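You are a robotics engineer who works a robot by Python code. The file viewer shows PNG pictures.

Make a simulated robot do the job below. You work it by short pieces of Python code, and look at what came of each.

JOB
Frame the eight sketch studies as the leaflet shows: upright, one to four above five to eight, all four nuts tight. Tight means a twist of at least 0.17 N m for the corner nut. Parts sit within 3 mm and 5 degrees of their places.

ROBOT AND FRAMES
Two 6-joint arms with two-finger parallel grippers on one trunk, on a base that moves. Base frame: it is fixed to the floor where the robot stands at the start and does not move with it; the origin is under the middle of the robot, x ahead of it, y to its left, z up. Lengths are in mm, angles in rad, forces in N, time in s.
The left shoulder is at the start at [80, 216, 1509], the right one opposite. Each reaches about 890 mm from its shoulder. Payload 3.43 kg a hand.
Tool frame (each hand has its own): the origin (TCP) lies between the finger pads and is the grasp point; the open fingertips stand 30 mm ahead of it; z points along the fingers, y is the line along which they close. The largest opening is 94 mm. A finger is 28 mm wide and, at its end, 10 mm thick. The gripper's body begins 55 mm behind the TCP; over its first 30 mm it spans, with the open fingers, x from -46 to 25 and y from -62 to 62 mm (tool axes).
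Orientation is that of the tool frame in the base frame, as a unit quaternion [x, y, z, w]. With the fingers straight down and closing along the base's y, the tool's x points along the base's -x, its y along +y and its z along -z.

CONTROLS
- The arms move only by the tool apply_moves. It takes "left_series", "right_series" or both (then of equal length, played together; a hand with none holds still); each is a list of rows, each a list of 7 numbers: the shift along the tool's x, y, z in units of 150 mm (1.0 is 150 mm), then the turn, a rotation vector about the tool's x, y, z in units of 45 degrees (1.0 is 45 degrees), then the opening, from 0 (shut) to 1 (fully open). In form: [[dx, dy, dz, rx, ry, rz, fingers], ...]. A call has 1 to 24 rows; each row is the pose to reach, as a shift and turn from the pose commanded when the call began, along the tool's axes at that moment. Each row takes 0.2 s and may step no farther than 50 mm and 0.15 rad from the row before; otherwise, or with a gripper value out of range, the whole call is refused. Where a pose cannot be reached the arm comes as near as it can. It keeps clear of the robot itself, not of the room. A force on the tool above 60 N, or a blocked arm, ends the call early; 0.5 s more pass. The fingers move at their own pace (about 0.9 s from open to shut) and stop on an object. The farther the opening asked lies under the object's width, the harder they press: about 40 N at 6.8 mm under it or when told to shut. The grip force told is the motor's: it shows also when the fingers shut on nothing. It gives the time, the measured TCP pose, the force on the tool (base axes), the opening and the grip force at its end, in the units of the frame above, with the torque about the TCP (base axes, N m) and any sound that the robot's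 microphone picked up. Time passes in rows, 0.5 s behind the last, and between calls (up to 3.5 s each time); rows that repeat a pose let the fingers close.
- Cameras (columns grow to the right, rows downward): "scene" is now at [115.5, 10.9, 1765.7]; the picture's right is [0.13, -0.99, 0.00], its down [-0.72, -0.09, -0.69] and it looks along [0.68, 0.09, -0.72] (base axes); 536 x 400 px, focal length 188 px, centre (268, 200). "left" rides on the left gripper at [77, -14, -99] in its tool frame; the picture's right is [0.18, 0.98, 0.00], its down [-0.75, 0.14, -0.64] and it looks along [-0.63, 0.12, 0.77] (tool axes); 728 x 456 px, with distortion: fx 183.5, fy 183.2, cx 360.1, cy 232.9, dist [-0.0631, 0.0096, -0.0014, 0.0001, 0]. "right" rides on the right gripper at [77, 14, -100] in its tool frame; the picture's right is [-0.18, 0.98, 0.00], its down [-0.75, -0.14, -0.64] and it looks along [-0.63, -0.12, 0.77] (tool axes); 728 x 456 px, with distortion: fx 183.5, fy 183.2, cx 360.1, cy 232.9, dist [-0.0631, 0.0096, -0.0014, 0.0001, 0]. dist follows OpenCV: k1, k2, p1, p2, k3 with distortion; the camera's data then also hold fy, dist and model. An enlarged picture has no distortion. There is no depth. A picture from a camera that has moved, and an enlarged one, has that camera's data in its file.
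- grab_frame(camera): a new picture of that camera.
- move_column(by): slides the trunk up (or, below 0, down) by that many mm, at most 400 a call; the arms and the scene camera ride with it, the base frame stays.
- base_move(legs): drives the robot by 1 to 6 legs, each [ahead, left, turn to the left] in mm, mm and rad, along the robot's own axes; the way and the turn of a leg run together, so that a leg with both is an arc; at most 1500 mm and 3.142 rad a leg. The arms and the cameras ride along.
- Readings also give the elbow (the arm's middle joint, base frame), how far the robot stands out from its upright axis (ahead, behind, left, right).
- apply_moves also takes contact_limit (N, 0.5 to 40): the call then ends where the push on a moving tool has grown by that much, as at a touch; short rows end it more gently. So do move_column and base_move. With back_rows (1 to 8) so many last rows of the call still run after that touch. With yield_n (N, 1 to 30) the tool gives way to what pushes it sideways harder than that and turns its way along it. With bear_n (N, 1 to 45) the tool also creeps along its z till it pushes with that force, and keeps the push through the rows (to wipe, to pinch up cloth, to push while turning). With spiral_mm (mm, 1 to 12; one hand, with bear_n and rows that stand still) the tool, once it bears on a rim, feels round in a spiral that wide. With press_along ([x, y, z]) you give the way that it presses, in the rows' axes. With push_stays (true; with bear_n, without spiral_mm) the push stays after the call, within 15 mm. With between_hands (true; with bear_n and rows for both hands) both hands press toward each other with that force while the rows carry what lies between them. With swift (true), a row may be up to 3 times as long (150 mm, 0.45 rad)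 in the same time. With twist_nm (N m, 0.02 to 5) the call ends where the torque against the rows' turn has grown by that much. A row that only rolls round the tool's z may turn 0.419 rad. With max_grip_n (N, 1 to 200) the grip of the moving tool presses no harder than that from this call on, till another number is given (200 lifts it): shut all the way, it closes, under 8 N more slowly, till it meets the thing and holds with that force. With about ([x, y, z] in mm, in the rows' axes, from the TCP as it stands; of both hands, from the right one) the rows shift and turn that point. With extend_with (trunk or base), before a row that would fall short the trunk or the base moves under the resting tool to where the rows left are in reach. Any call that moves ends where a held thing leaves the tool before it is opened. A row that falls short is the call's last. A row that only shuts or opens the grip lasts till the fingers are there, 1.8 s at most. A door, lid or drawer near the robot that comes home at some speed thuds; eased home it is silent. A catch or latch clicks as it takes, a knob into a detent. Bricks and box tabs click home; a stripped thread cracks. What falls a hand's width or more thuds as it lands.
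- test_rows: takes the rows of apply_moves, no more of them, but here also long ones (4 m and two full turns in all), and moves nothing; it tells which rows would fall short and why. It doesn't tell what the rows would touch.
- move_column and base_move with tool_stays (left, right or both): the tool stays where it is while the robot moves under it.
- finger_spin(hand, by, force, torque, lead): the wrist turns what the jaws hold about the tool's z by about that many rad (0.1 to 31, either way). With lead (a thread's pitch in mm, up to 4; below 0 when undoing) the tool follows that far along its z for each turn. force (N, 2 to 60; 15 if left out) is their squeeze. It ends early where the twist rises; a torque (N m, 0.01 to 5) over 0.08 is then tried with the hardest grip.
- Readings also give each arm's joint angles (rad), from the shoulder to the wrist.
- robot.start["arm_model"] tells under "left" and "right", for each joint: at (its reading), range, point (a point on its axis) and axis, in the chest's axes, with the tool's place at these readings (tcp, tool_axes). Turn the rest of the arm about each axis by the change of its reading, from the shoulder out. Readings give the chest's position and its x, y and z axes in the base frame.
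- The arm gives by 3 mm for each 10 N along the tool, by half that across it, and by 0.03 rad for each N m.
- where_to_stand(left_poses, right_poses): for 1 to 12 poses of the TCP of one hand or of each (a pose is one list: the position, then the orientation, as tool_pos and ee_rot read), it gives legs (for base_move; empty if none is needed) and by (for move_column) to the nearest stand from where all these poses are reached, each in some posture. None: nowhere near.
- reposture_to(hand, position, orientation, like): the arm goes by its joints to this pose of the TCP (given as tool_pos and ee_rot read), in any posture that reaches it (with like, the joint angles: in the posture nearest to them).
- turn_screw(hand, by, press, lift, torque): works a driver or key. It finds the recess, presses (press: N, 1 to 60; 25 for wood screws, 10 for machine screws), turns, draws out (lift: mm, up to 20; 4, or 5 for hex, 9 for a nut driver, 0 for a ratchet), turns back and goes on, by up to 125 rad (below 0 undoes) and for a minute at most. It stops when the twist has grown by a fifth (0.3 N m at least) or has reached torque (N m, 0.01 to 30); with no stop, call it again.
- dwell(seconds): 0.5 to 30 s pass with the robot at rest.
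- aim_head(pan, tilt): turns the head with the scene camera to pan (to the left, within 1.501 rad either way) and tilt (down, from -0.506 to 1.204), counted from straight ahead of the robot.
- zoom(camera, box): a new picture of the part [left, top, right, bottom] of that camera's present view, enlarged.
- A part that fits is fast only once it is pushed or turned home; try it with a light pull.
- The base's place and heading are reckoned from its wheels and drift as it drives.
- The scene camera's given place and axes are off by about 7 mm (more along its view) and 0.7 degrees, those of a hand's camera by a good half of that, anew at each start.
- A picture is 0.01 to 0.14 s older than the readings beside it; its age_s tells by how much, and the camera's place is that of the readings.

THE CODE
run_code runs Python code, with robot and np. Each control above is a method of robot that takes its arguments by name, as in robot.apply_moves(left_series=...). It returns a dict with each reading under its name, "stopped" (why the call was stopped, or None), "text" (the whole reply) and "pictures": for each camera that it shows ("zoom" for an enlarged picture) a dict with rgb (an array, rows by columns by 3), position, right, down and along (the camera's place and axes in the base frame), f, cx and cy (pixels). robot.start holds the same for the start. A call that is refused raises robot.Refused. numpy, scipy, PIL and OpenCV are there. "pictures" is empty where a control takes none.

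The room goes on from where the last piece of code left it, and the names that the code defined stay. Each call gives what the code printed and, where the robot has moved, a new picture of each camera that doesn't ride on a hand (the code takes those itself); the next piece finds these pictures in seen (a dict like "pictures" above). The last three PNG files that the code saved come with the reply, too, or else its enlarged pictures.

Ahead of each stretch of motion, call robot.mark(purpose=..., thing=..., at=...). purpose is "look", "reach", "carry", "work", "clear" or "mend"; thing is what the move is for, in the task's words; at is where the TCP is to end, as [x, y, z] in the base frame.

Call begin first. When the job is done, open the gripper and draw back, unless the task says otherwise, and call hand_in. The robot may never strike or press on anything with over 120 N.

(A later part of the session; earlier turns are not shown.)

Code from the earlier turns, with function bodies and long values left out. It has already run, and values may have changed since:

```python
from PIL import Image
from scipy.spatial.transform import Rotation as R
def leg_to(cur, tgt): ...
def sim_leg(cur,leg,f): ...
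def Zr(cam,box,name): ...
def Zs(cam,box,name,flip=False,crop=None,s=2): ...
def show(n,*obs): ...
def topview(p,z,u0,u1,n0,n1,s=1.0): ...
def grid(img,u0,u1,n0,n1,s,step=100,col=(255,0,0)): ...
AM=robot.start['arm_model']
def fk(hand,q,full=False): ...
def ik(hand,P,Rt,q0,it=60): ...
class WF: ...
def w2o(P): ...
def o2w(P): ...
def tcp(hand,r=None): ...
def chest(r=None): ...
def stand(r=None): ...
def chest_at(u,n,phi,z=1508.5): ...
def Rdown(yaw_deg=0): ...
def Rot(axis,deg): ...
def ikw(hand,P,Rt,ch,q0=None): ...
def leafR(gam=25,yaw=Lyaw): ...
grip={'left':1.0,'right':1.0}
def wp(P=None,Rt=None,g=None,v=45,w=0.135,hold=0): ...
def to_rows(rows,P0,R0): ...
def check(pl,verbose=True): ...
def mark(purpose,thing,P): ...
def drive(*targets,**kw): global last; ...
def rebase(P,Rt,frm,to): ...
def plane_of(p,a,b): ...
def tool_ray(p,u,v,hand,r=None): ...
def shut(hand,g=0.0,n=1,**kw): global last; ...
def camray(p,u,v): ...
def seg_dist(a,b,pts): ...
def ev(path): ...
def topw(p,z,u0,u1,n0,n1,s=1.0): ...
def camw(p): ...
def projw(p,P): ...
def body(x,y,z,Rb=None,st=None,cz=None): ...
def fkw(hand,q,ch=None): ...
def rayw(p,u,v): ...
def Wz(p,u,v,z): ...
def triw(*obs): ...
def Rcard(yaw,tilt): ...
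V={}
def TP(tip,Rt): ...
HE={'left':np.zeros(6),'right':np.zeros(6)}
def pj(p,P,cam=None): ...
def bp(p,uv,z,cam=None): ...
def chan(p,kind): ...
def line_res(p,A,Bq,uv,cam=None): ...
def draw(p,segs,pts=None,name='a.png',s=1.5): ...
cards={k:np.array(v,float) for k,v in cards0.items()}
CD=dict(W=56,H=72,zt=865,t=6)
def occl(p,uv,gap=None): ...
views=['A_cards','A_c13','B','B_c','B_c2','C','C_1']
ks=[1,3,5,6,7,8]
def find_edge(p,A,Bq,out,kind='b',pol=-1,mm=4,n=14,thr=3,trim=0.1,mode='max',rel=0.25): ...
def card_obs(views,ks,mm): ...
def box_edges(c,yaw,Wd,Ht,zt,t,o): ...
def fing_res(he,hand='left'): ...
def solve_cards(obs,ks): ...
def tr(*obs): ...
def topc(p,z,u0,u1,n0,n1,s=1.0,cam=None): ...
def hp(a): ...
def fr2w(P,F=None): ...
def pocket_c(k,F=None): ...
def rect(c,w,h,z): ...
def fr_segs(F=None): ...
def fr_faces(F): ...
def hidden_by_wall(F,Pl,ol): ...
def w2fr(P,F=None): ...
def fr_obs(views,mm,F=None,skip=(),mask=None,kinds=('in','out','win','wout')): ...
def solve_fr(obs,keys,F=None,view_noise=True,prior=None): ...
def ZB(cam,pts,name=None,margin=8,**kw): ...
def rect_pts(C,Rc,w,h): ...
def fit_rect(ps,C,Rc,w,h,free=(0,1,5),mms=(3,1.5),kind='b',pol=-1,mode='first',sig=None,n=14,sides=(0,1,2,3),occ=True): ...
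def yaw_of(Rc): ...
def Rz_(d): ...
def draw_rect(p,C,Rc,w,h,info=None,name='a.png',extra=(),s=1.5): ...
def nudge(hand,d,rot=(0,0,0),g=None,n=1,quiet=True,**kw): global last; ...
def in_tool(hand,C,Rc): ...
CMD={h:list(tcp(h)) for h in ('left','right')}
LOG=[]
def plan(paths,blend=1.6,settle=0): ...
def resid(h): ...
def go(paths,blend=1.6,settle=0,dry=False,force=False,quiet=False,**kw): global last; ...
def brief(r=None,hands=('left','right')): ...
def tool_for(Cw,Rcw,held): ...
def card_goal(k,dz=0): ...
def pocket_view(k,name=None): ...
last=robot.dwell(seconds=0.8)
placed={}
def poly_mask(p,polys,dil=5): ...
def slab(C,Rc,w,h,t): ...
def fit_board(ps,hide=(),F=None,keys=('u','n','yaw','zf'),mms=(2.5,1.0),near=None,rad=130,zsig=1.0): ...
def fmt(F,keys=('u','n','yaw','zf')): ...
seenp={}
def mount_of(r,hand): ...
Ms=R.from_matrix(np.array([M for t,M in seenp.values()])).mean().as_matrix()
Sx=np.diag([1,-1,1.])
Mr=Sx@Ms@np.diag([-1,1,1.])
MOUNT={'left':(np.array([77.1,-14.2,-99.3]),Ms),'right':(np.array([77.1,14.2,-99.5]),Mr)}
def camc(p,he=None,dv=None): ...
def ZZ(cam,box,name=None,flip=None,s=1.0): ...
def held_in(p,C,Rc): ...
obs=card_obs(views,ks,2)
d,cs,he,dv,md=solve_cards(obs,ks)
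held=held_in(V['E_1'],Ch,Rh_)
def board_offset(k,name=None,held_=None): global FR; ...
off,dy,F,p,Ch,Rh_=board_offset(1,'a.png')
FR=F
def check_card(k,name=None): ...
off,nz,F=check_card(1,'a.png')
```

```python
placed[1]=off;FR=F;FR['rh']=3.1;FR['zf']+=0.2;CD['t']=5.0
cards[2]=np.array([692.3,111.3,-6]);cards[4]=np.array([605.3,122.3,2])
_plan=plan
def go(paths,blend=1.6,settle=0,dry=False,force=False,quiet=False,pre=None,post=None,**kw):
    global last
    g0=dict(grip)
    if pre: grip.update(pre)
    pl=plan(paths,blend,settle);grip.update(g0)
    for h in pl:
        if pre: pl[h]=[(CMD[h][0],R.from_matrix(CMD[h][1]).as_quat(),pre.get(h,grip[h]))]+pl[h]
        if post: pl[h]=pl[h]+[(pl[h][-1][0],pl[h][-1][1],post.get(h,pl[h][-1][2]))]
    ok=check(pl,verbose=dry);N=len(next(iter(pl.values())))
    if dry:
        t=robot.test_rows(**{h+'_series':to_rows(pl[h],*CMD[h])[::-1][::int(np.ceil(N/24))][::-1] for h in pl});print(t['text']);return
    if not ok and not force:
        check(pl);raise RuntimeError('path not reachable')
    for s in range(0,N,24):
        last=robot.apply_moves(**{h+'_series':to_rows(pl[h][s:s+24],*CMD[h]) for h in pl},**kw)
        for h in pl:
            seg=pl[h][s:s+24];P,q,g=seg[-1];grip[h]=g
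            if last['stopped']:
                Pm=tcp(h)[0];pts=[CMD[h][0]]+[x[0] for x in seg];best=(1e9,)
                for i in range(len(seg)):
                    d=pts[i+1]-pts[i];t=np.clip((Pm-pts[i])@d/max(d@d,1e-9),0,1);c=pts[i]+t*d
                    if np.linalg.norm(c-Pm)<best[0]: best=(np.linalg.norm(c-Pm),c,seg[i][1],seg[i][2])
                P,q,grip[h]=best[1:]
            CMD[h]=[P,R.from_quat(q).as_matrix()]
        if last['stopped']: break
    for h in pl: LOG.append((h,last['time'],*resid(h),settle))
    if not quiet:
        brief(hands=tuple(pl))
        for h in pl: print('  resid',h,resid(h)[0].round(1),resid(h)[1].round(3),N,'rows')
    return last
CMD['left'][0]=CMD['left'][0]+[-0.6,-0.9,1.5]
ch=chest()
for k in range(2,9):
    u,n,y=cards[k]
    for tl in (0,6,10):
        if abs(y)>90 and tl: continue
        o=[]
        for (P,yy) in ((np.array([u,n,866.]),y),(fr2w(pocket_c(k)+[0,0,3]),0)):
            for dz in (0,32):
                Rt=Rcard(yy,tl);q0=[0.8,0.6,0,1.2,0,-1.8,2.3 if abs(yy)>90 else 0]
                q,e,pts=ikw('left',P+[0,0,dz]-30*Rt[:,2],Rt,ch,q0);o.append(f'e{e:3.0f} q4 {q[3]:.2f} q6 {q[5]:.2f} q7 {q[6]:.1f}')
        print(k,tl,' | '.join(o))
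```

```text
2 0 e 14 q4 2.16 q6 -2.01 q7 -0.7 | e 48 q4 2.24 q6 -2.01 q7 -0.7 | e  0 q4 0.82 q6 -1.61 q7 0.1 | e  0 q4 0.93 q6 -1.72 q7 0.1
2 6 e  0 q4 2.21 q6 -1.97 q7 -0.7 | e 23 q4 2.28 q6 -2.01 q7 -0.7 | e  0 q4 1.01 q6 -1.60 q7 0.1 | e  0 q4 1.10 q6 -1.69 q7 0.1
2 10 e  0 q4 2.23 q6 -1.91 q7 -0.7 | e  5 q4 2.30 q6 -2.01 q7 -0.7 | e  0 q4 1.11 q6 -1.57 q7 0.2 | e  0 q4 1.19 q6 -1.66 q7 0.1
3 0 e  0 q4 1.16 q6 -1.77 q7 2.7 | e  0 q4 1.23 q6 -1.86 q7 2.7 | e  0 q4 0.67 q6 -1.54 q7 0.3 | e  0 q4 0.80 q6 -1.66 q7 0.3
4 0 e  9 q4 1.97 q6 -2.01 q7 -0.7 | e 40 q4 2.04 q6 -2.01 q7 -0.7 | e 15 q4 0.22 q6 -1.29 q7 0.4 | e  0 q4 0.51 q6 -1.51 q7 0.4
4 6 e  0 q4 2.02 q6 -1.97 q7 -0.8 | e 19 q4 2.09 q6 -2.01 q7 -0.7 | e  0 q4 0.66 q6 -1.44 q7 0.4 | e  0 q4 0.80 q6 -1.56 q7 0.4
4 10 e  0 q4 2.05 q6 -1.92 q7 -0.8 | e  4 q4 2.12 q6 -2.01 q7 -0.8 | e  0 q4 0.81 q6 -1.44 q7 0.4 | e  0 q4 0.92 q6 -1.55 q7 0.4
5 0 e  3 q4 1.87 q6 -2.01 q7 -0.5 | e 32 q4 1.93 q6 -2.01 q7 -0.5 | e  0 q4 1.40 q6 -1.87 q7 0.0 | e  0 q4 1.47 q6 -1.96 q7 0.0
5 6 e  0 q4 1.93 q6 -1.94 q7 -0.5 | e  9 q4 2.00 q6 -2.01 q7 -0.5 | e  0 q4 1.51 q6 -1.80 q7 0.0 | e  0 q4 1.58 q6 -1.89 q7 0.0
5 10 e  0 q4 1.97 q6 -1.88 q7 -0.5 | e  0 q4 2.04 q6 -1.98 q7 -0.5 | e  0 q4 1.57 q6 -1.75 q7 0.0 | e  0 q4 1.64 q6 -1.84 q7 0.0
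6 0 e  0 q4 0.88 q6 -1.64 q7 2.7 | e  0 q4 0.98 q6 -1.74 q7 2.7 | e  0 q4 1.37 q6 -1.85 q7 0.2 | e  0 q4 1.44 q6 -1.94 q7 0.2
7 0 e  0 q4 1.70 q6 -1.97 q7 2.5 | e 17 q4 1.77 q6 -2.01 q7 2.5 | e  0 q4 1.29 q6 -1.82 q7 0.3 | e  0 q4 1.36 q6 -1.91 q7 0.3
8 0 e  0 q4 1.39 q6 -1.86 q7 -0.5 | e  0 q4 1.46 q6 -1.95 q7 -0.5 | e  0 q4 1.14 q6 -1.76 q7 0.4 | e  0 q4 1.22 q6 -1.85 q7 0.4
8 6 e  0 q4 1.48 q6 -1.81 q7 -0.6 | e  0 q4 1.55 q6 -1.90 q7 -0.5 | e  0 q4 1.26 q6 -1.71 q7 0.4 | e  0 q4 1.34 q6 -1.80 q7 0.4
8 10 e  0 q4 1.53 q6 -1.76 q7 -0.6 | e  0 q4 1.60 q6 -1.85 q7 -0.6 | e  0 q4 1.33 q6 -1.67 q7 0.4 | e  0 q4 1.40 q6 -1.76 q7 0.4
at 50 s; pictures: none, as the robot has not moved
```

```python
NAME={1:'one',2:'two',3:'three',4:'four',5:'five',6:'six',7:'seven',8:'eight'}
TILT={1:0,2:8,3:0,4:8,5:6,6:0,7:0,8:0}
def ease(hand,tip,Rt,lim=-1.95,q7=None):
    """lean the hand outward, about its fingertips, as far as the wrist's range asks"""
    ch=chest();sh=ch[0]+ch[1]@np.array(AM[hand]['point'][1]);d=np.array(tip)-sh;d[2]=0;ax=np.cross(d,[0,0,1.])
    q0=np.array(last[hand+'_joint angles'])
    if q7 is not None:q0[6]=q7
    for a in range(0,45,1):
        Rr=Rot(ax,a)@Rt if a else Rt;q,e,_=ikw(hand,TP(tip,Rr),Rr,ch,q0)
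        if e<0.5 and q[5]>lim: return TP(tip,Rr),Rr
    raise RuntimeError('no lean helps')
def tipnow(h='left'): return CMD[h][0]+30*CMD[h][1][:,2]
def to_card(k,pre=None):
    u,n,y=cards[k];flip=abs(y)>90
    t0=tipnow();Pa,Ra=ease('left',[t0[0],t0[1],908],CMD['left'][1])
    Pb,Rb=ease('left',[u,n,906],Rcard(y,TILT[k]),q7=2.5 if flip else -0.5)
    if pre is None: mark('reach','sketch study '+NAME[k],TP([u,n,866],Rb))
    path=[wp(Pa,Ra,v=30),wp((Pa+Pb)/2+[0,0,6],R.from_matrix([Ra,Rb]).mean().as_matrix() if not flip else Rot([0,0,1],y/2)@Ra,w=0.24 if flip else 0.13),wp(Pb,Rb,0.73,w=0.24 if flip else 0.13)]
    Pm=path[1]['P']+30*path[1]['R'][:,2];path[1]['P'],path[1]['R']=ease('left',Pm,path[1]['R'],q7=1.3 if flip else -0.2)
    go({'left':path},pre=pre,swift=flip)
    return see_card(k)
def see_card(k,name='a.png'):
    u,n,y=cards[k];C0=np.array([u,n,CD['zt']]);p=ZB('left',rect_pts(C0,Rz_(y),90,90))
    C,Rc,inf=fit_rect([p],C0,Rz_(y),56,72,free=(0,1,2,5),sig=[20,20,1,.05,.05,.3]);print('card',k,C.round(1),round(yaw_of(Rc),1),inf['n'],inf['med'],inf['bad'])
    draw_rect(p,C,Rc,56,72,inf,name,s=1.0);cards[k]=np.r_[C[:2],yaw_of(Rc)%360 if abs(y)>90 else yaw_of(Rc)];V['card%d'%k]=p
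    return C,Rc
def grasp_card(k,C,Rc,depth=5.3):
    global held
    Rg=Rcard(yaw_of(Rc),TILT[k]);Pg=TP([C[0],C[1],(C[2]+CD['zt'])/2-depth],Rg)
    mark('reach','sketch study '+NAME[k],Pg)
    go({'left':[wp(Pg+[0,0,16],ease('left',Pg+30*Rg[:,2]+[0,0,16],Rg,lim=-2.0)[1],0.70,v=25),wp(Pg,Rg,0.68,v=12)]},post={'left':0.0},max_grip_n=12)
    p=ZB('left',rect_pts(C,Rc,90,84));C2,Rc2,inf=fit_rect([p],C,Rc,56,72,free=range(6));held=held_in(p,C2,Rc2)
    print('held',held[0].round(2),C2.round(1),Rc2[:,2].round(3),inf['n'],inf['med']);draw_rect(p,C2,Rc2,56,72,inf,'b.png',s=1.0)
def tips_low(P,Rt):
    return min((P+Rt@[x,y,30])[2] for x in (-12,12) for y in (-30,30))
def carry_card(k):
    flip=abs(cards[k][2])>90
    Cg,Rcg=card_goal(k);Pt,Rt=tool_for(Cg,Rcg,held);Pt=Pt+[0,0,FR['zf']+FR['rh']+11-tips_low(Pt,Rt)]
    mark('carry','sketch study '+NAME[k],Pt-[0,0,11])
    t0=tipnow();Pa,Ra=ease('left',[t0[0],t0[1],911],CMD['left'][1]);tb=Pt+30*Rt[:,2]
    Pb,Rb=ease('left',[tb[0]-8,tb[1]-6,911],Rt,q7=0.2);w=0.24 if flip else 0.13
    Rm=Rot([0,0,1],-cards[k][2]/2)@Ra if flip else R.from_matrix([Ra,Rb]).mean().as_matrix()
    Pm,Rm=ease('left',(Pa+30*Ra[:,2]+Pb+30*Rb[:,2])/2+[0,0,6],Rm,q7=1.3 if flip else -0.2)
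    go({'left':[wp(Pa,Ra,v=25),wp(Pm,Rm,w=w),wp(Pb,Rb,w=w),wp(Pt+[0,0,16],Rt,v=22),wp(Pt,Rt,v=14)]},swift=flip)
    return look_pocket(k)
def look_pocket(k,name='c.png'):
    global FR,held,OFF
    off,dy,F,p,Ch,Rh_=board_offset(k,name);FR=F;held=held_in(p,Ch,Rh_)
    gap=tips_low(*p['tool'])-F['zf']-F['rh'];print('  tips over ribs',round(gap,1));OFF=(off,dy,gap,Ch,Rh_);return OFF
def lower_card(k,extra=0.0):
    off,dy,gap,Ch,Rh_=OFF;d=fr2w(-np.r_[off[:2],0])-fr2w([0,0,0]);d[2]=-gap+0.3+extra
    go({'left':[wp(CMD['left'][0]+d,Rz_(-dy)@CMD['left'][1],v=6)]},blend=1)
    return look_pocket(k)
C,Rc=to_card(2)
```

```text
left P [694.7 105.3 934.2] z [-0.045  0.235 -0.971] x [-0.116 -0.967 -0.228] F [ 0.   0.1 -0.7] T [-0.   -0.01 -0.01] gap 68.4 grip 0.0
  t 53.1 stand [1009.107 -304.95    -0.476] chest z 1349.6  
  resid left [ 0.9  1.2 -0.9] [-0.004 -0.006 -0.001] 13 rows
card 2 [692.7 113.5 870.5] -4.9 [(0, 14), (1, 14), (2, 14), (3, 14)] 0.14 0
at 53 s; pictures: scene, a.png
```

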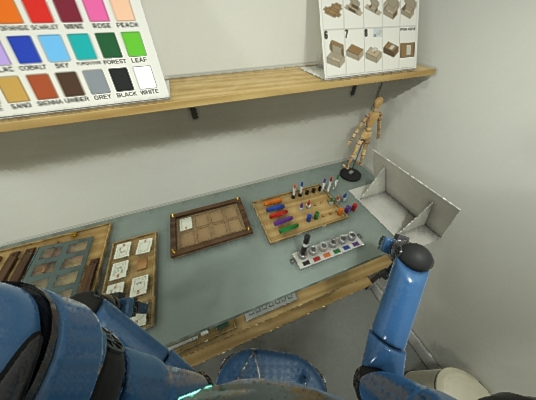

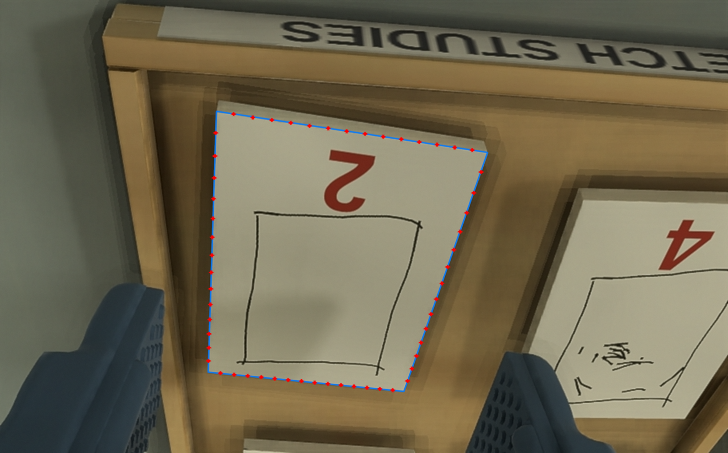

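```python
grasp_card(2,C,Rc,depth=4.3)
assert 53<last['left_finger_gap']<57.5 and held[0][2]<27.5,'check the grip'
carry_card(2)
```

```text
left P [693.9 110.3 896.4] z [ 0.021  0.136 -0.991] x [-0.085 -0.987 -0.137] F [-0.  -0.1  3.5] T [-0.09 -0.04  0.01] gap 55.5 grip 10.9
  t 55.5 stand [1009.049 -304.868   -0.476] chest z 1349.6  
  resid left [1.6 0.9 0.3] [-0.003 -0.009 -0.001] 5 rows
held [ 0.69 -0.03 25.93] [694.2 112.3 870.1] [-0.002  0.001  1.   ] [(0, 14), (1, 3), (2, 14), (3, 6)] 0.07
left P [944.9 457.6 905.4] z [ 0.014  0.135 -0.991] x [ 0.001 -0.991 -0.135] F [-1.1  0.1  0.2] T [-0.01  0.02  0.01] gap 55.4 grip 10.7
  t 58.8 stand [1009.025 -305.007   -0.476] chest z 1349.6  
  resid left [ 1.5 -0.3 -1.4] [-0.004 -0.006 -0.004] 15 rows
card 2 off [ 2.16 -0.11 19.27] yaw -0.32 normal [-0.005  0.001  1.   ] held [ 0.64 -0.06 25.94] board {'u': 980.22, 'n': 416.53, 'yaw': -0.36, 'zf': 860.27} fit 0.06 0.06 9 0
  tips over ribs 10.2
at 59 s; pictures: scene, b.png, c.png
```

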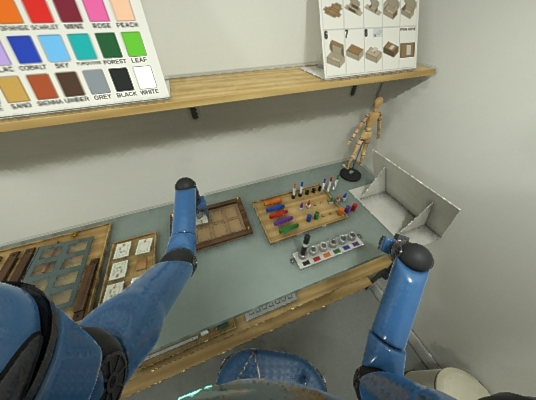

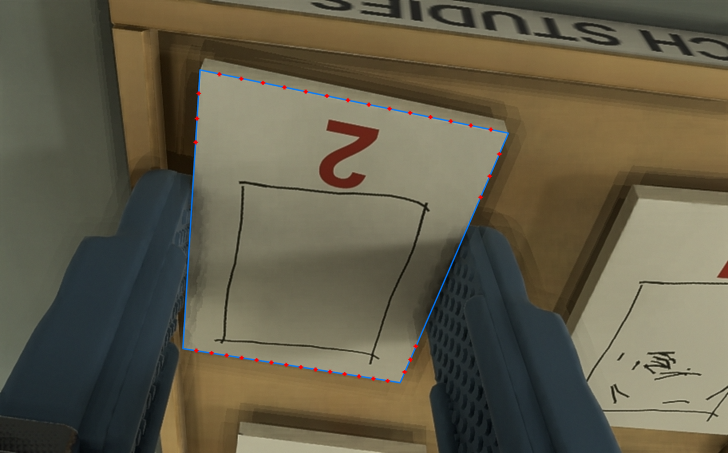

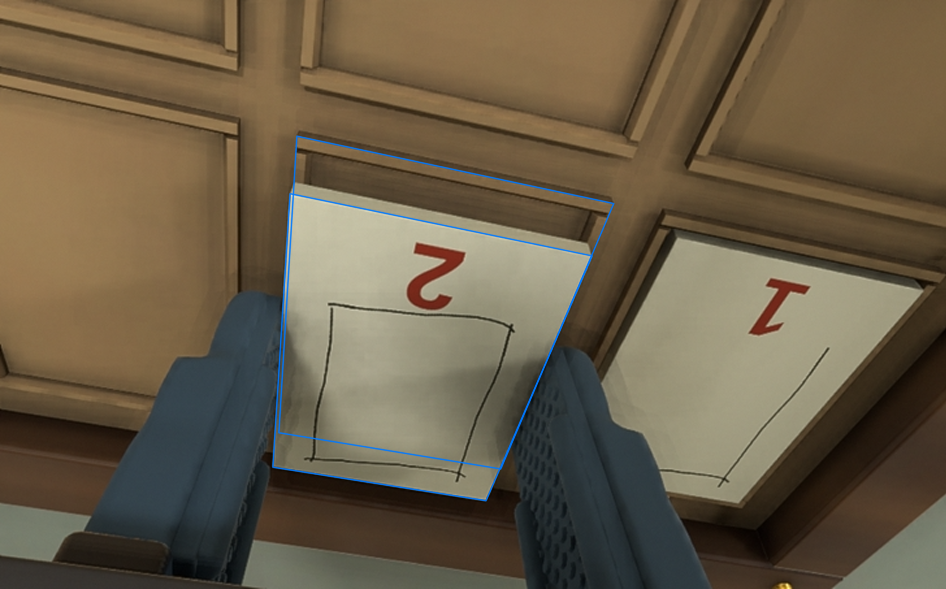

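```python
_go=go
def go(paths,**kw):
    r=_go(paths,**kw)
    if r is not None:
        for h in paths:
            if np.linalg.norm(last[h+'_wrist_force'])<2.5 and 'bear_n' not in kw:
                d,w=resid(h);CMD[h]=[CMD[h][0]+0.35*d,R.from_rotvec(0.35*w).as_matrix()@CMD[h][1]]
    return r
lower_card(2)
```

```text
left P [941.9 458.1 897.1] z [ 0.014  0.136 -0.991] x [ 0.006 -0.991 -0.136] F [-0.2 -0.   0.3] T [0.02 0.05 0.02] gap 55.4 grip 10.8
  t 59.9 stand [1009.107 -304.95    -0.476] chest z 1349.6  
  resid left [0.7 0.1 0.2] [-0.002 -0.007 -0.005] 3 rows
card 2 off [-0.64 -0.33  9.89] yaw 0.09 normal [-0.008  0.002  1.   ] held [ 0.67 -0.09 25.92] board {'u': 980.99, 'n': 416.94, 'yaw': -0.42, 'zf': 861.08} fit 0.05 0.11 10 0
  tips over ribs 0.7
at 60 s; pictures: scene, c.png
```

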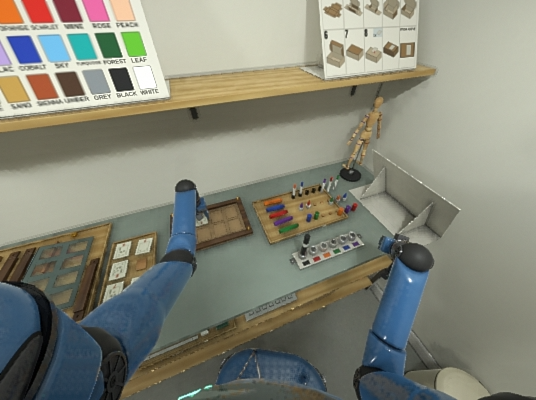

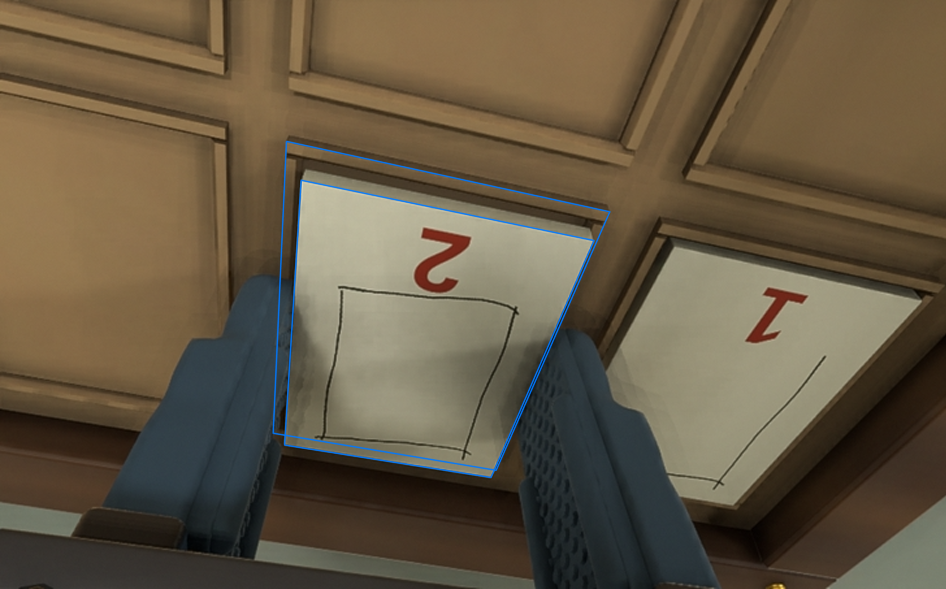

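```python
def release_card(k):
    global FR
    mark('clear','sketch study '+NAME[k],CMD['left'][0]+[0,0,40])
    shut('left',0.65);off,nz,F=check_card(k,'c.png');ok=abs(off[0])<1.6 and abs(off[1])<1.6 and off[2]<5.9 and np.hypot(*nz[:2])<0.015
    if ok: placed[k]=off;FR=F
    return ok
assert release_card(2)
C,Rc=to_card(3)
```

```text
left P [942.2 458.5 897. ] z [ 0.014  0.136 -0.991] x [ 0.006 -0.991 -0.136] F [ 0.1  0.3 -0.2] T [ 0.01 -0.01 -0.03] gap 61.3 grip 0.0
  t 60.6 stand [1009.107 -304.95    -0.476] chest z 1349.6  
card 2 lies at [-0.03  0.12  5.06] yaw -0.24 normal [-0.004  0.002  1.   ] board {'u': 981.05, 'n': 416.91, 'yaw': -0.41, 'zf': 861.24} fit 0.06 0.12 11
left P [695.  394.6 934.4] z [ 0.004  0.002 -1.   ] x [0.134 0.991 0.003] F [0.  0.3 0.5] T [ 0.02 -0.02 -0.01] gap 68.4 grip 0.0
  t 64.2 stand [1009.107 -304.95    -0.476] chest z 1349.6  
  resid left [ 1.7 -1.3 -1.6] [ 0.002 -0.004  0.001] 16 rows
card 3 [691.9 392.7 870.1] 171.8 [(0, 14), (1, 14), (2, 14), (3, 14)] 0.13 0
at 64 s; pictures: scene, c.png, a.png
```

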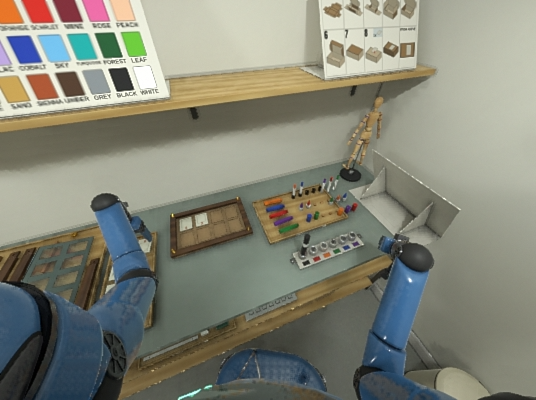

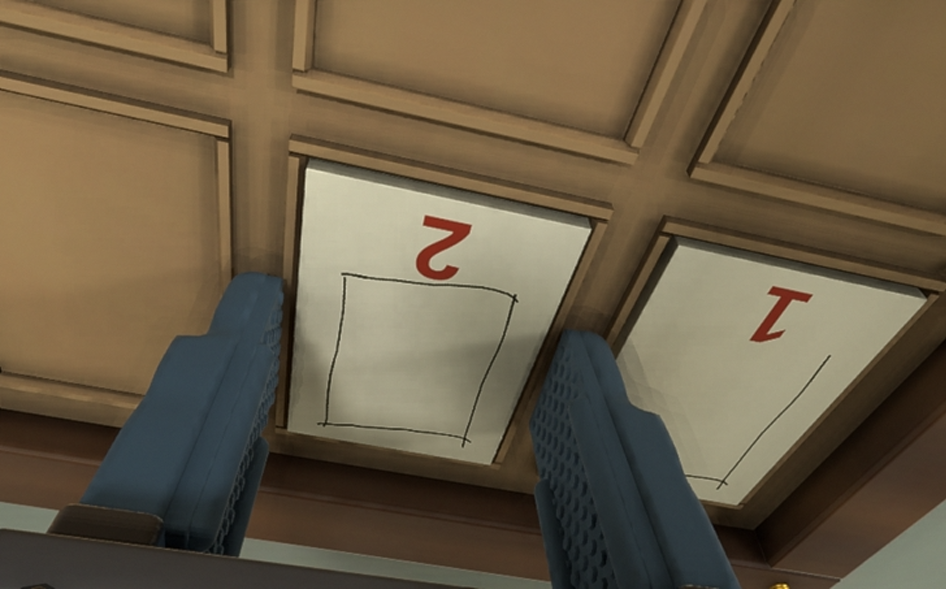

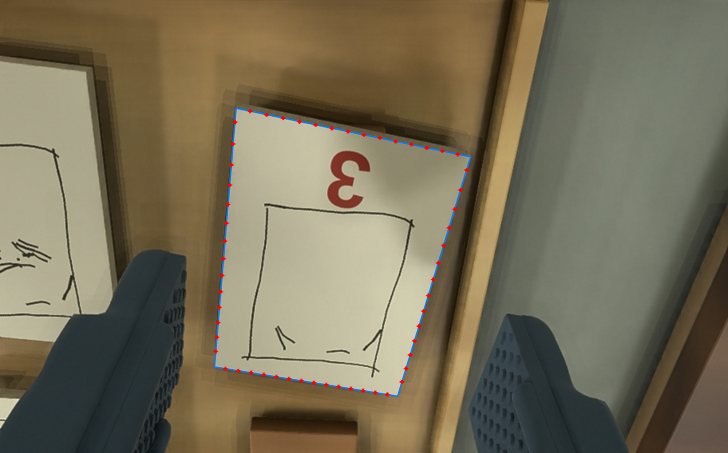

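```python
HE['left'][0]+=1.3;FR['n']-=1.3
for k in (4,5,6,7,8): cards[k][1]-=1.3
C,Rc=see_card(3)
grasp_card(3,C,Rc,depth=4.8)
assert 53<last['left_finger_gap']<57.5 and held[0][2]<27.3,'check the grip'
carry_card(3)
```

```text
card 3 [692.  394.  870.1] 171.8 [(0, 14), (1, 14), (2, 14), (3, 14)] 0.14 0
left P [693.2 394.  895.4] z [ 0.  0. -1.] x [0.145 0.989 0.   ] F [ 0.8 -0.6  1.4] T [-0.02 -0.06  0.  ] gap 55.7 grip 8.9
  t 67.6 stand [1009.107 -304.95    -0.476] chest z 1349.6  
  resid left [ 1.2 -0.  -0.3] [ 0.     0.    -0.003] 5 rows
held [ 1.09 -0.07 24.87] [692.6 395.2 870.4] [ 0.002 -0.003  1.   ] [(0, 14), (1, 4), (2, 14), (3, 6)] 0.1
left P [1018.5  460.4  906.3] z [ 0.002  0.004 -1.   ] x [-0.017 -1.    -0.004] F [0.1 0.1 0.2] T [ 0.02 -0.01 -0.02] gap 55.6 grip 8.9
  t 71.7 stand [1009.107 -304.95    -0.476] chest z 1349.6  
  resid left [0.2 0.  0.8] [-0.    -0.004 -0.003] 19 rows
card 3 off [ 0.85  0.08 19.73] yaw -0.15 normal [-0.001 -0.004  1.   ] held [ 1.15 -0.05 24.9 ] board {'u': 981.39, 'n': 415.16, 'yaw': -0.42, 'zf': 860.94} fit 0.04 0.08 9 0
  tips over ribs 11.5
at 72 s; pictures: scene, a.png, b.png, c.png
```

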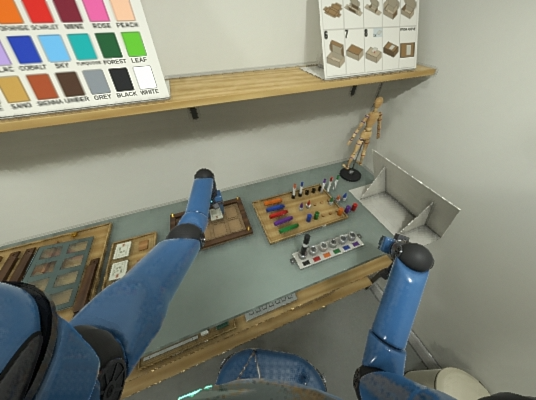

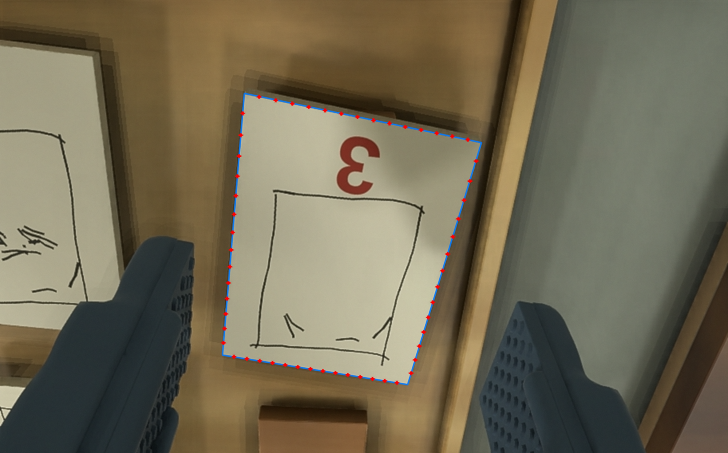

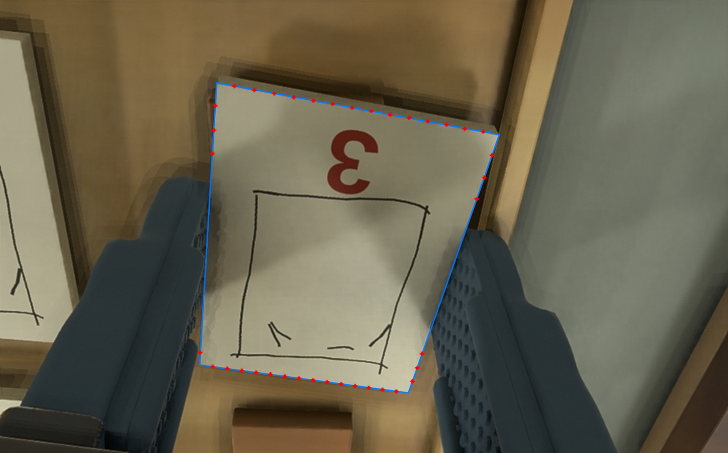

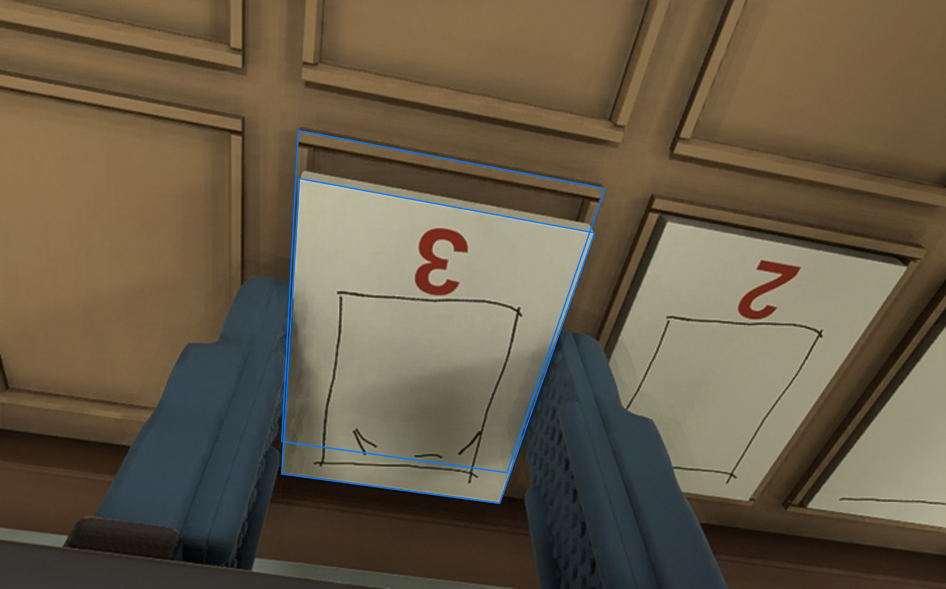

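```python
def set_card(k):
    lower_card(k)
    for i in range(2):
        off,dy,gap=OFF[:3]
        if max(abs(off[0]),abs(off[1]))+abs(dy)*0.55<=1.2 and gap<3: break
        lower_card(k,extra=0.3)
    off,dy,gap=OFF[:3];assert max(abs(off[0]),abs(off[1]))<1.4,'not aligned'
    assert release_card(k),'not seated'
def fetch_card(k,depth=4.8):
    C,Rc=to_card(k);grasp_card(k,C,Rc,depth=depth)
    assert 53<last['left_finger_gap']<57.5 and held[0][2]<27.4,'check the grip'
    carry_card(k)
set_card(3);fetch_card(4,4.6)
```

```text
left P [1017.4  459.8  895.1] z [-0.001  0.003 -1.   ] x [-0.015 -1.    -0.003] F [-0.4  0.6  0.9] T [0.01 0.04 0.  ] gap 55.6 grip 8.7
  t 72.7 stand [1009.107 -304.95    -0.476] chest z 1349.6  
  resid left [-0.1 -0.4  0.5] [-0.001 -0.    -0.002] 3 rows
card 3 off [ 0.04 -0.17  8.03] yaw -0.14 normal [-0.002 -0.003  1.   ] held [ 1.16 -0.11 24.92] board {'u': 980.81, 'n': 415.19, 'yaw': -0.38, 'zf': 860.89} fit 0.05 0.1 12 0
  tips over ribs -0.2
left P [1017.9  461.1  894.5] z [-0.001  0.003 -1.   ] x [-0.015 -1.    -0.003] F [ 0.1 -0.   0.1] T [-0.02 -0.02 -0.02] gap 61.5 grip 0.1
  t 73.3 stand [1009.107 -304.95    -0.476] chest z 1349.6  
card 3 lies at [ 0.33 -0.03  5.12] yaw -0.28 normal [-0.002  0.003  1.   ] board {'u': 980.58, 'n': 415.99, 'yaw': -0.37, 'zf': 860.57} fit 0.03 0.11 12
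left P [606.9 114.5 934.5] z [-0.09   0.227 -0.97 ] x [ 0.016 -0.973 -0.23 ] F [ 0.2 -1.  -0.5] T [ 0.01 -0.01  0.  ] gap 68.2 grip 0.2
  t 76.9 stand [1009.107 -304.95    -0.476] chest z 1349.6  
  resid left [-1.1  0.2 -0.6] [ 0.003  0.002 -0.002] 15 rows
card 4 [604.6 123.6 869.9] 1.5 [(0, 14), (1, 14), (2, 14), (3, 14)] 0.1 0
left P [606.  120.5 897.1] z [-0.002  0.137 -0.991] x [ 0.028 -0.99  -0.137] F [-0.2  0.3 -0.4] T [ 0.02 -0.01 -0.03] gap 55.5 grip 7.9
  t 79.5 stand [1009.107 -304.95    -0.476] chest z 1349.6  
  resid left [1.3 1.1 1.6] [-0.002 -0.002  0.002] 5 rows
held [-2.71  1.81 29.96] [603.9 126.9 867.2] [-0.025 -0.046  0.999] [(0, 14), (1, 4), (2, 14), (3, 6)] 0.32
Traceback (most recent call last):
  File "code69", line 13, in <module>
    set_card(3);fetch_card(4,4.6)
                ~~~~~~~~~~^^^^^^^
  File "code69", line 11, in fetch_card
    assert 53<last['left_finger_gap']<57.5 and held[0][2]<27.4,'check the grip'
           ^^^^^^^^^^^^^^^^^^^^^^^^^^^^^^^^^^^^^^^^^^^^^^^^^^^
AssertionError: check the grip
at 80 s; pictures: scene, c.png, a.png, b.png
```

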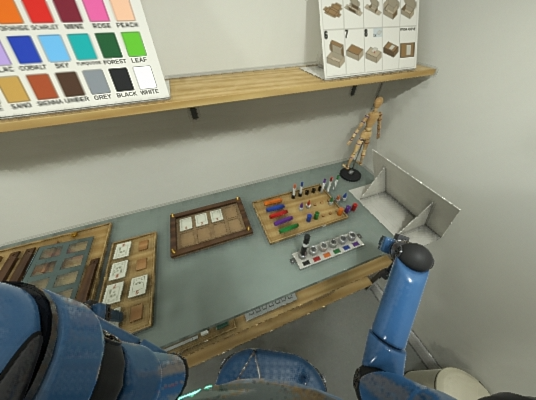

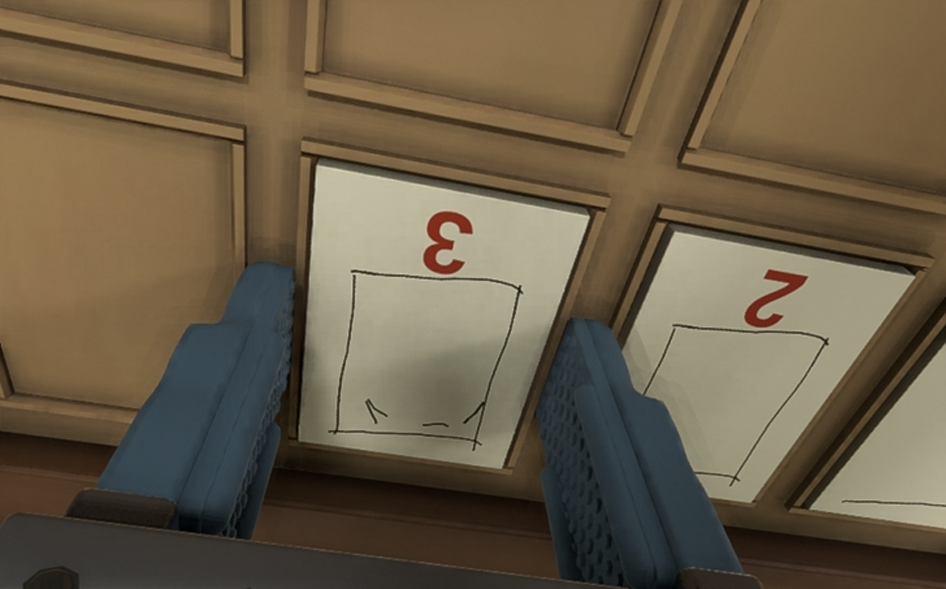

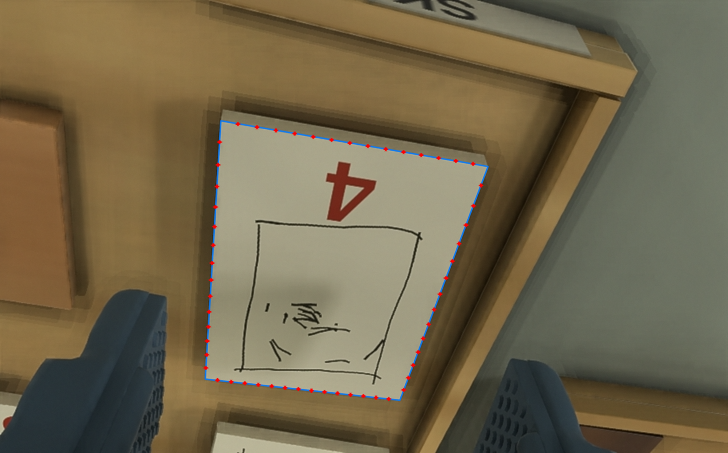

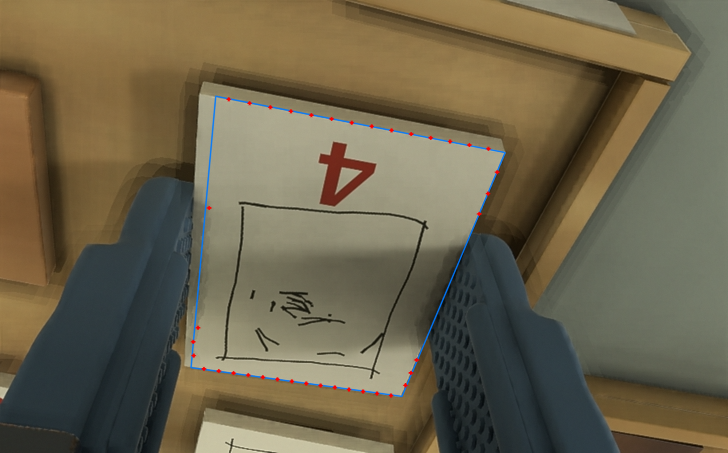

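```python
def fit_held(p,C,Rc):
    P,Rt=p['tool'];t=Rt.T@(C-P);t[1]=0;C=P+Rt@t
    C,Rc,inf=fit_rect([p],C,Rc,56,72,free=(0,1,2,5),mms=(4,),mode='max',sig=[20,20,1.5,.05,.05,.05])
    return fit_rect([p],C,Rc,56,72,free=range(6),mms=(2.2,1.2))
def grasp_card(k,C,Rc,depth=5.3):
    global held
    Rg=Rcard(yaw_of(Rc),TILT[k]);Pg=TP([C[0],C[1],(C[2]+CD['zt'])/2-depth],Rg)
    mark('reach','sketch study '+NAME[k],Pg)
    go({'left':[wp(Pg+[0,0,16],ease('left',Pg+30*Rg[:,2]+[0,0,16],Rg,lim=-2.0)[1],0.70,v=25),wp(Pg,Rg,0.68,v=12)]},post={'left':0.0},max_grip_n=12)
    p=ZB('left',rect_pts(C,Rc,90,84));C2,Rc2,inf=fit_held(p,C,Rc);held=held_in(p,C2,Rc2)
    print('held',held[0].round(2),C2.round(1),Rc2[:,2].round(3),inf['n'],inf['med']);draw_rect(p,C2,Rc2,56,72,inf,'b.png',s=1.0)
C=np.r_[cards[4][:2],870];Rc=Rz_(cards[4][2])
p=ZB('left',rect_pts(C,Rc,90,84));C2,Rc2,inf=fit_held(p,C,Rc);held=held_in(p,C2,Rc2)
print('held',held[0].round(2),C2.round(1),Rc2[:,2].round(3),inf['n'],inf['med']);draw_rect(p,C2,Rc2,56,72,inf,'b.png',s=1.0)
```

```text
held [ 2.42  0.33 26.84] [605.6 121.4 869.6] [0.027 0.056 0.998] [(0, 14), (1, 4), (2, 3), (3, 5)] 0.05
at 80 s; pictures: b.png
```

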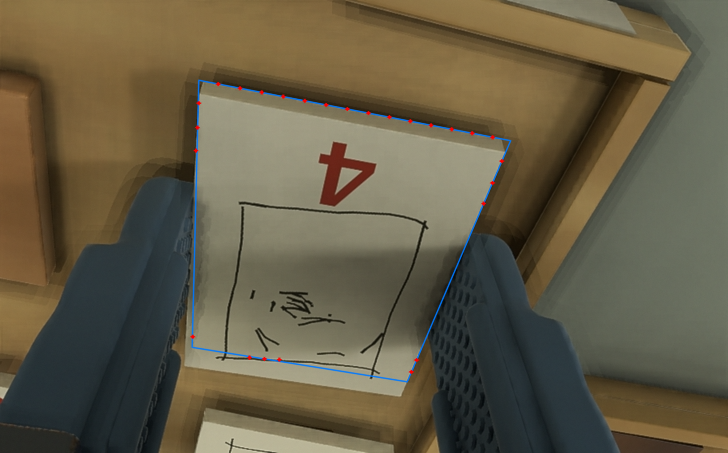

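```python
def fit_held(p,C,Rc):
    P,Rt=p['tool'];best=None
    for dx in (0,-1.5,1.5,-3,3):
        t=Rt.T@(C-P);t[1]=0;t[0]+=dx
        try: r=fit_rect([p],P+Rt@t,Rc,56,72,free=range(6),mms=(2.2,1.2),sig=[20,20,2,.01,.01,.03])
        except Exception as e: continue
        sc=sum(n for i,n in r[2]['n'])-2*r[2]['bad']-20*r[2]['med']-200*np.linalg.norm(r[1][:,2]-Rc[:,2])-3*abs((Rt.T@(r[0]-P))[1])
        if best is None or sc>best[0]: best=(sc,r)
    return best[1]
C2,Rc2,inf=fit_held(p,C,Rc);held=held_in(p,C2,Rc2)
print('held',held[0].round(2),C2.round(1),Rc2[:,2].round(3),inf['n'],inf['med']);draw_rect(p,C2,Rc2,56,72,inf,'b.png',s=1.0)
```

```text
held [-0.2  -0.07 25.18] [605.9 123.8 871.6] [-0.006  0.001  1.   ] [(0, 14), (1, 3), (2, 14), (3, 6)] 0.04
at 80 s; pictures: b.png
```

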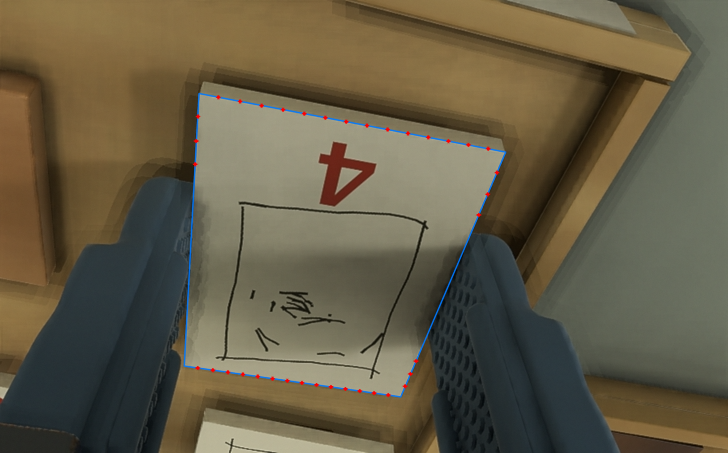

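```python
carry_card(4)
assert abs(OFF[0][0])<4 and abs(OFF[0][1])<4
set_card(4)
```

```text
left P [1092.3  456.8  904.7] z [-0.009  0.138 -0.99 ] x [-0.002 -0.99  -0.138] F [-0.1  0.3  0.4] T [0.   0.01 0.  ] gap 55.5 grip 7.7
  t 83.8 stand [1009.025 -305.007   -0.476] chest z 1349.6  
  resid left [ 0.4  1.3 -1.5] [-0.002  0.005  0.001] 19 rows
card 4 off [ 0.03  0.1  19.84] yaw -0.08 normal [0.006 0.    1.   ] held [-0.19 -0.06 25.38] board {'u': 980.69, 'n': 416.36, 'yaw': -0.42, 'zf': 860.08} fit 0.05 0.05 6 0
  tips over ribs 10.2
left P [1091.5  455.3  897.4] z [-0.009  0.138 -0.99 ] x [-0.002 -0.99  -0.138] F [-0.5  0.2 -0.2] T [ 0.02 -0.02 -0.01] gap 55.5 grip 7.7
  t 84.7 stand [1009.107 -304.95    -0.476] chest z 1349.6  
  resid left [-0.5 -0.6  1.6] [-0.001  0.003 -0.001] 3 rows
card 4 off [ 0.01 -0.16  9.7 ] yaw -0.06 normal [0.006 0.    1.   ] held [-0.23 -0.04 25.4 ] board {'u': 980.91, 'n': 415.92, 'yaw': -0.43, 'zf': 860.82} fit 0.05 0.11 7 0
  tips over ribs 0.1
left P [1091.5  455.4  897.4] z [-0.006  0.139 -0.99 ] x [-0.003 -0.99  -0.139] F [-0.2  0.3  0.4] T [0.   0.   0.01] gap 61.5 grip 0.1
  t 85.2 stand [1009.107 -304.95    -0.476] chest z 1349.6  
card 4 lies at [-0.05 -0.25  5.1 ] yaw -0.11 normal [-0.001  0.002  1.   ] board {'u': 981.06, 'n': 416.16, 'yaw': -0.48, 'zf': 860.78} fit 0.05 0.07 7
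at 85 s; pictures: scene, c.png
```

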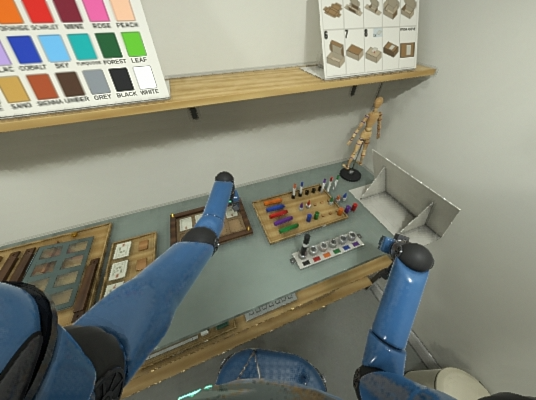

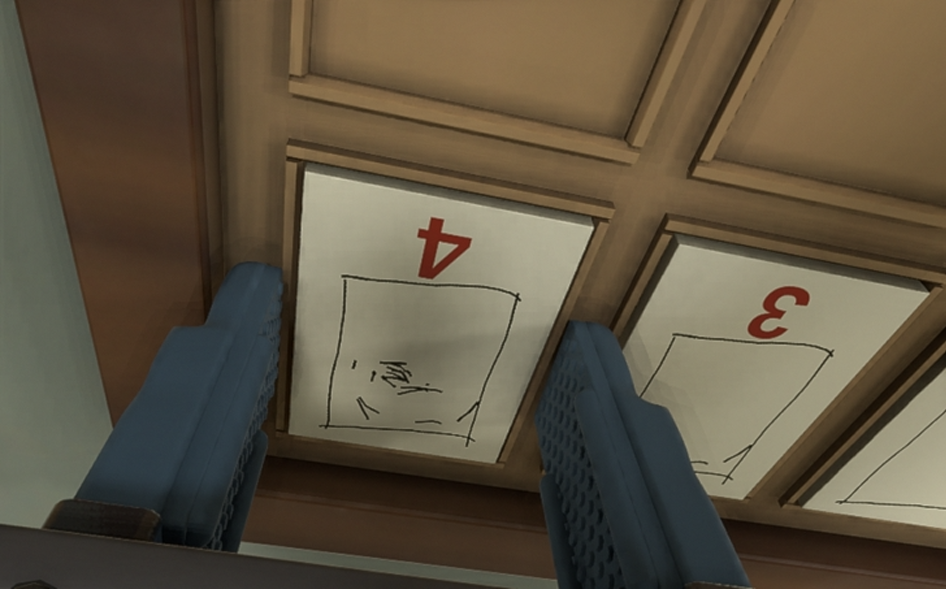

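```python
def keep_board_views(tag):
    for nm,(x,y) in dict(NL=(-166,-105),NR=(166,-105),FL=(-166,105),FR=(166,105)).items():
        pts=fr2w([[x+a,y+b,z] for a in (-30,30) for b in (-30,30) for z in (0,40)])
        Pt,Rt=tcp('left');o=Pt+Rt@MOUNT['left'][0];M=Rt@MOUNT['left'][1];q=(pts.mean(0)-o)@M
        if q[2]>40 and abs(q[0]/q[2])<2.0 and abs(q[1]/q[2])<1.1:
            try: V[tag+'_'+nm]=ZB('left',pts)
            except Exception as e: print(nm,e)
    V[tag+'_w']=ZB('left',fr2w([[x,y,0] for x in (-180,180) for y in (-120,120)]));V[tag+'_w']['F']=dict(FR)
keep_board_views('P4')
def pocket_view(k,name=None):
    c=pocket_c(k);w=50 if k<5 else 62
    return ZB('left',fr2w([c+[x,y,z] for x in (-w,w) for y in (-52 if k<5 else -42,50) for z in (0,20)]),name)
fetch_card(5,4.6)
```

```text
left P [687.4 210.1 933.9] z [-0.041  0.212 -0.976] x [-0.063 -0.976 -0.209] F [ 0.2  0.3 -0.8] T [0.02 0.   0.02] gap 68.5 grip 0.0
  t 88.5 stand [1009.107 -304.95    -0.476] chest z 1349.6  
  resid left [-1.4 -0.9 -1.4] [-0.001 -0.005 -0.002] 14 rows
card 5 [687.4 216.9 870.1] -3.5 [(0, 14), (2, 14)] 0.08 0
left P [688.6 212.5 896.9] z [ 0.008  0.108 -0.994] x [-0.063 -0.992 -0.108] F [-0.4 -0.4  5.8] T [-0.08 -0.22  0.  ] gap 55.3 grip 8.7
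  t 90.8 stand [1009.107 -304.95    -0.476] chest z 1350.4  
  resid left [ 1.4 -1.3  1.2] [ 0.003 -0.001 -0.002] 5 rows
held [-4.58 -0.09 26.31] [690.1 220.1 870.5] [0.005 0.001 1.   ] [(0, 14), (1, 3), (2, 14), (3, 6)] 0.07
left P [872.1 365.9 904.8] z [ 0.006  0.107 -0.994] x [-0.    -0.994 -0.107] F [ 0.9  0.3 -0.6] T [-0.03 -0.03  0.  ] gap 55.3 grip 8.7
  t 93.3 stand [1009.025 -305.007   -0.476] chest z 1351.8  
  resid left [ 2.6  0.2 -1.4] [-0.003 -0.     0.002] 11 rows
card 5 off [ 0.66  1.93 18.5 ] yaw -0.02 normal [0.001 0.003 1.   ] held [-4.63 -0.06 26.39] board {'u': 982.39, 'n': 414.58, 'yaw': -0.41, 'zf': 860.23} fit 0.05 0.04 5 0
  tips over ribs 9.8
at 93 s; pictures: scene, a.png, b.png, c.png
```

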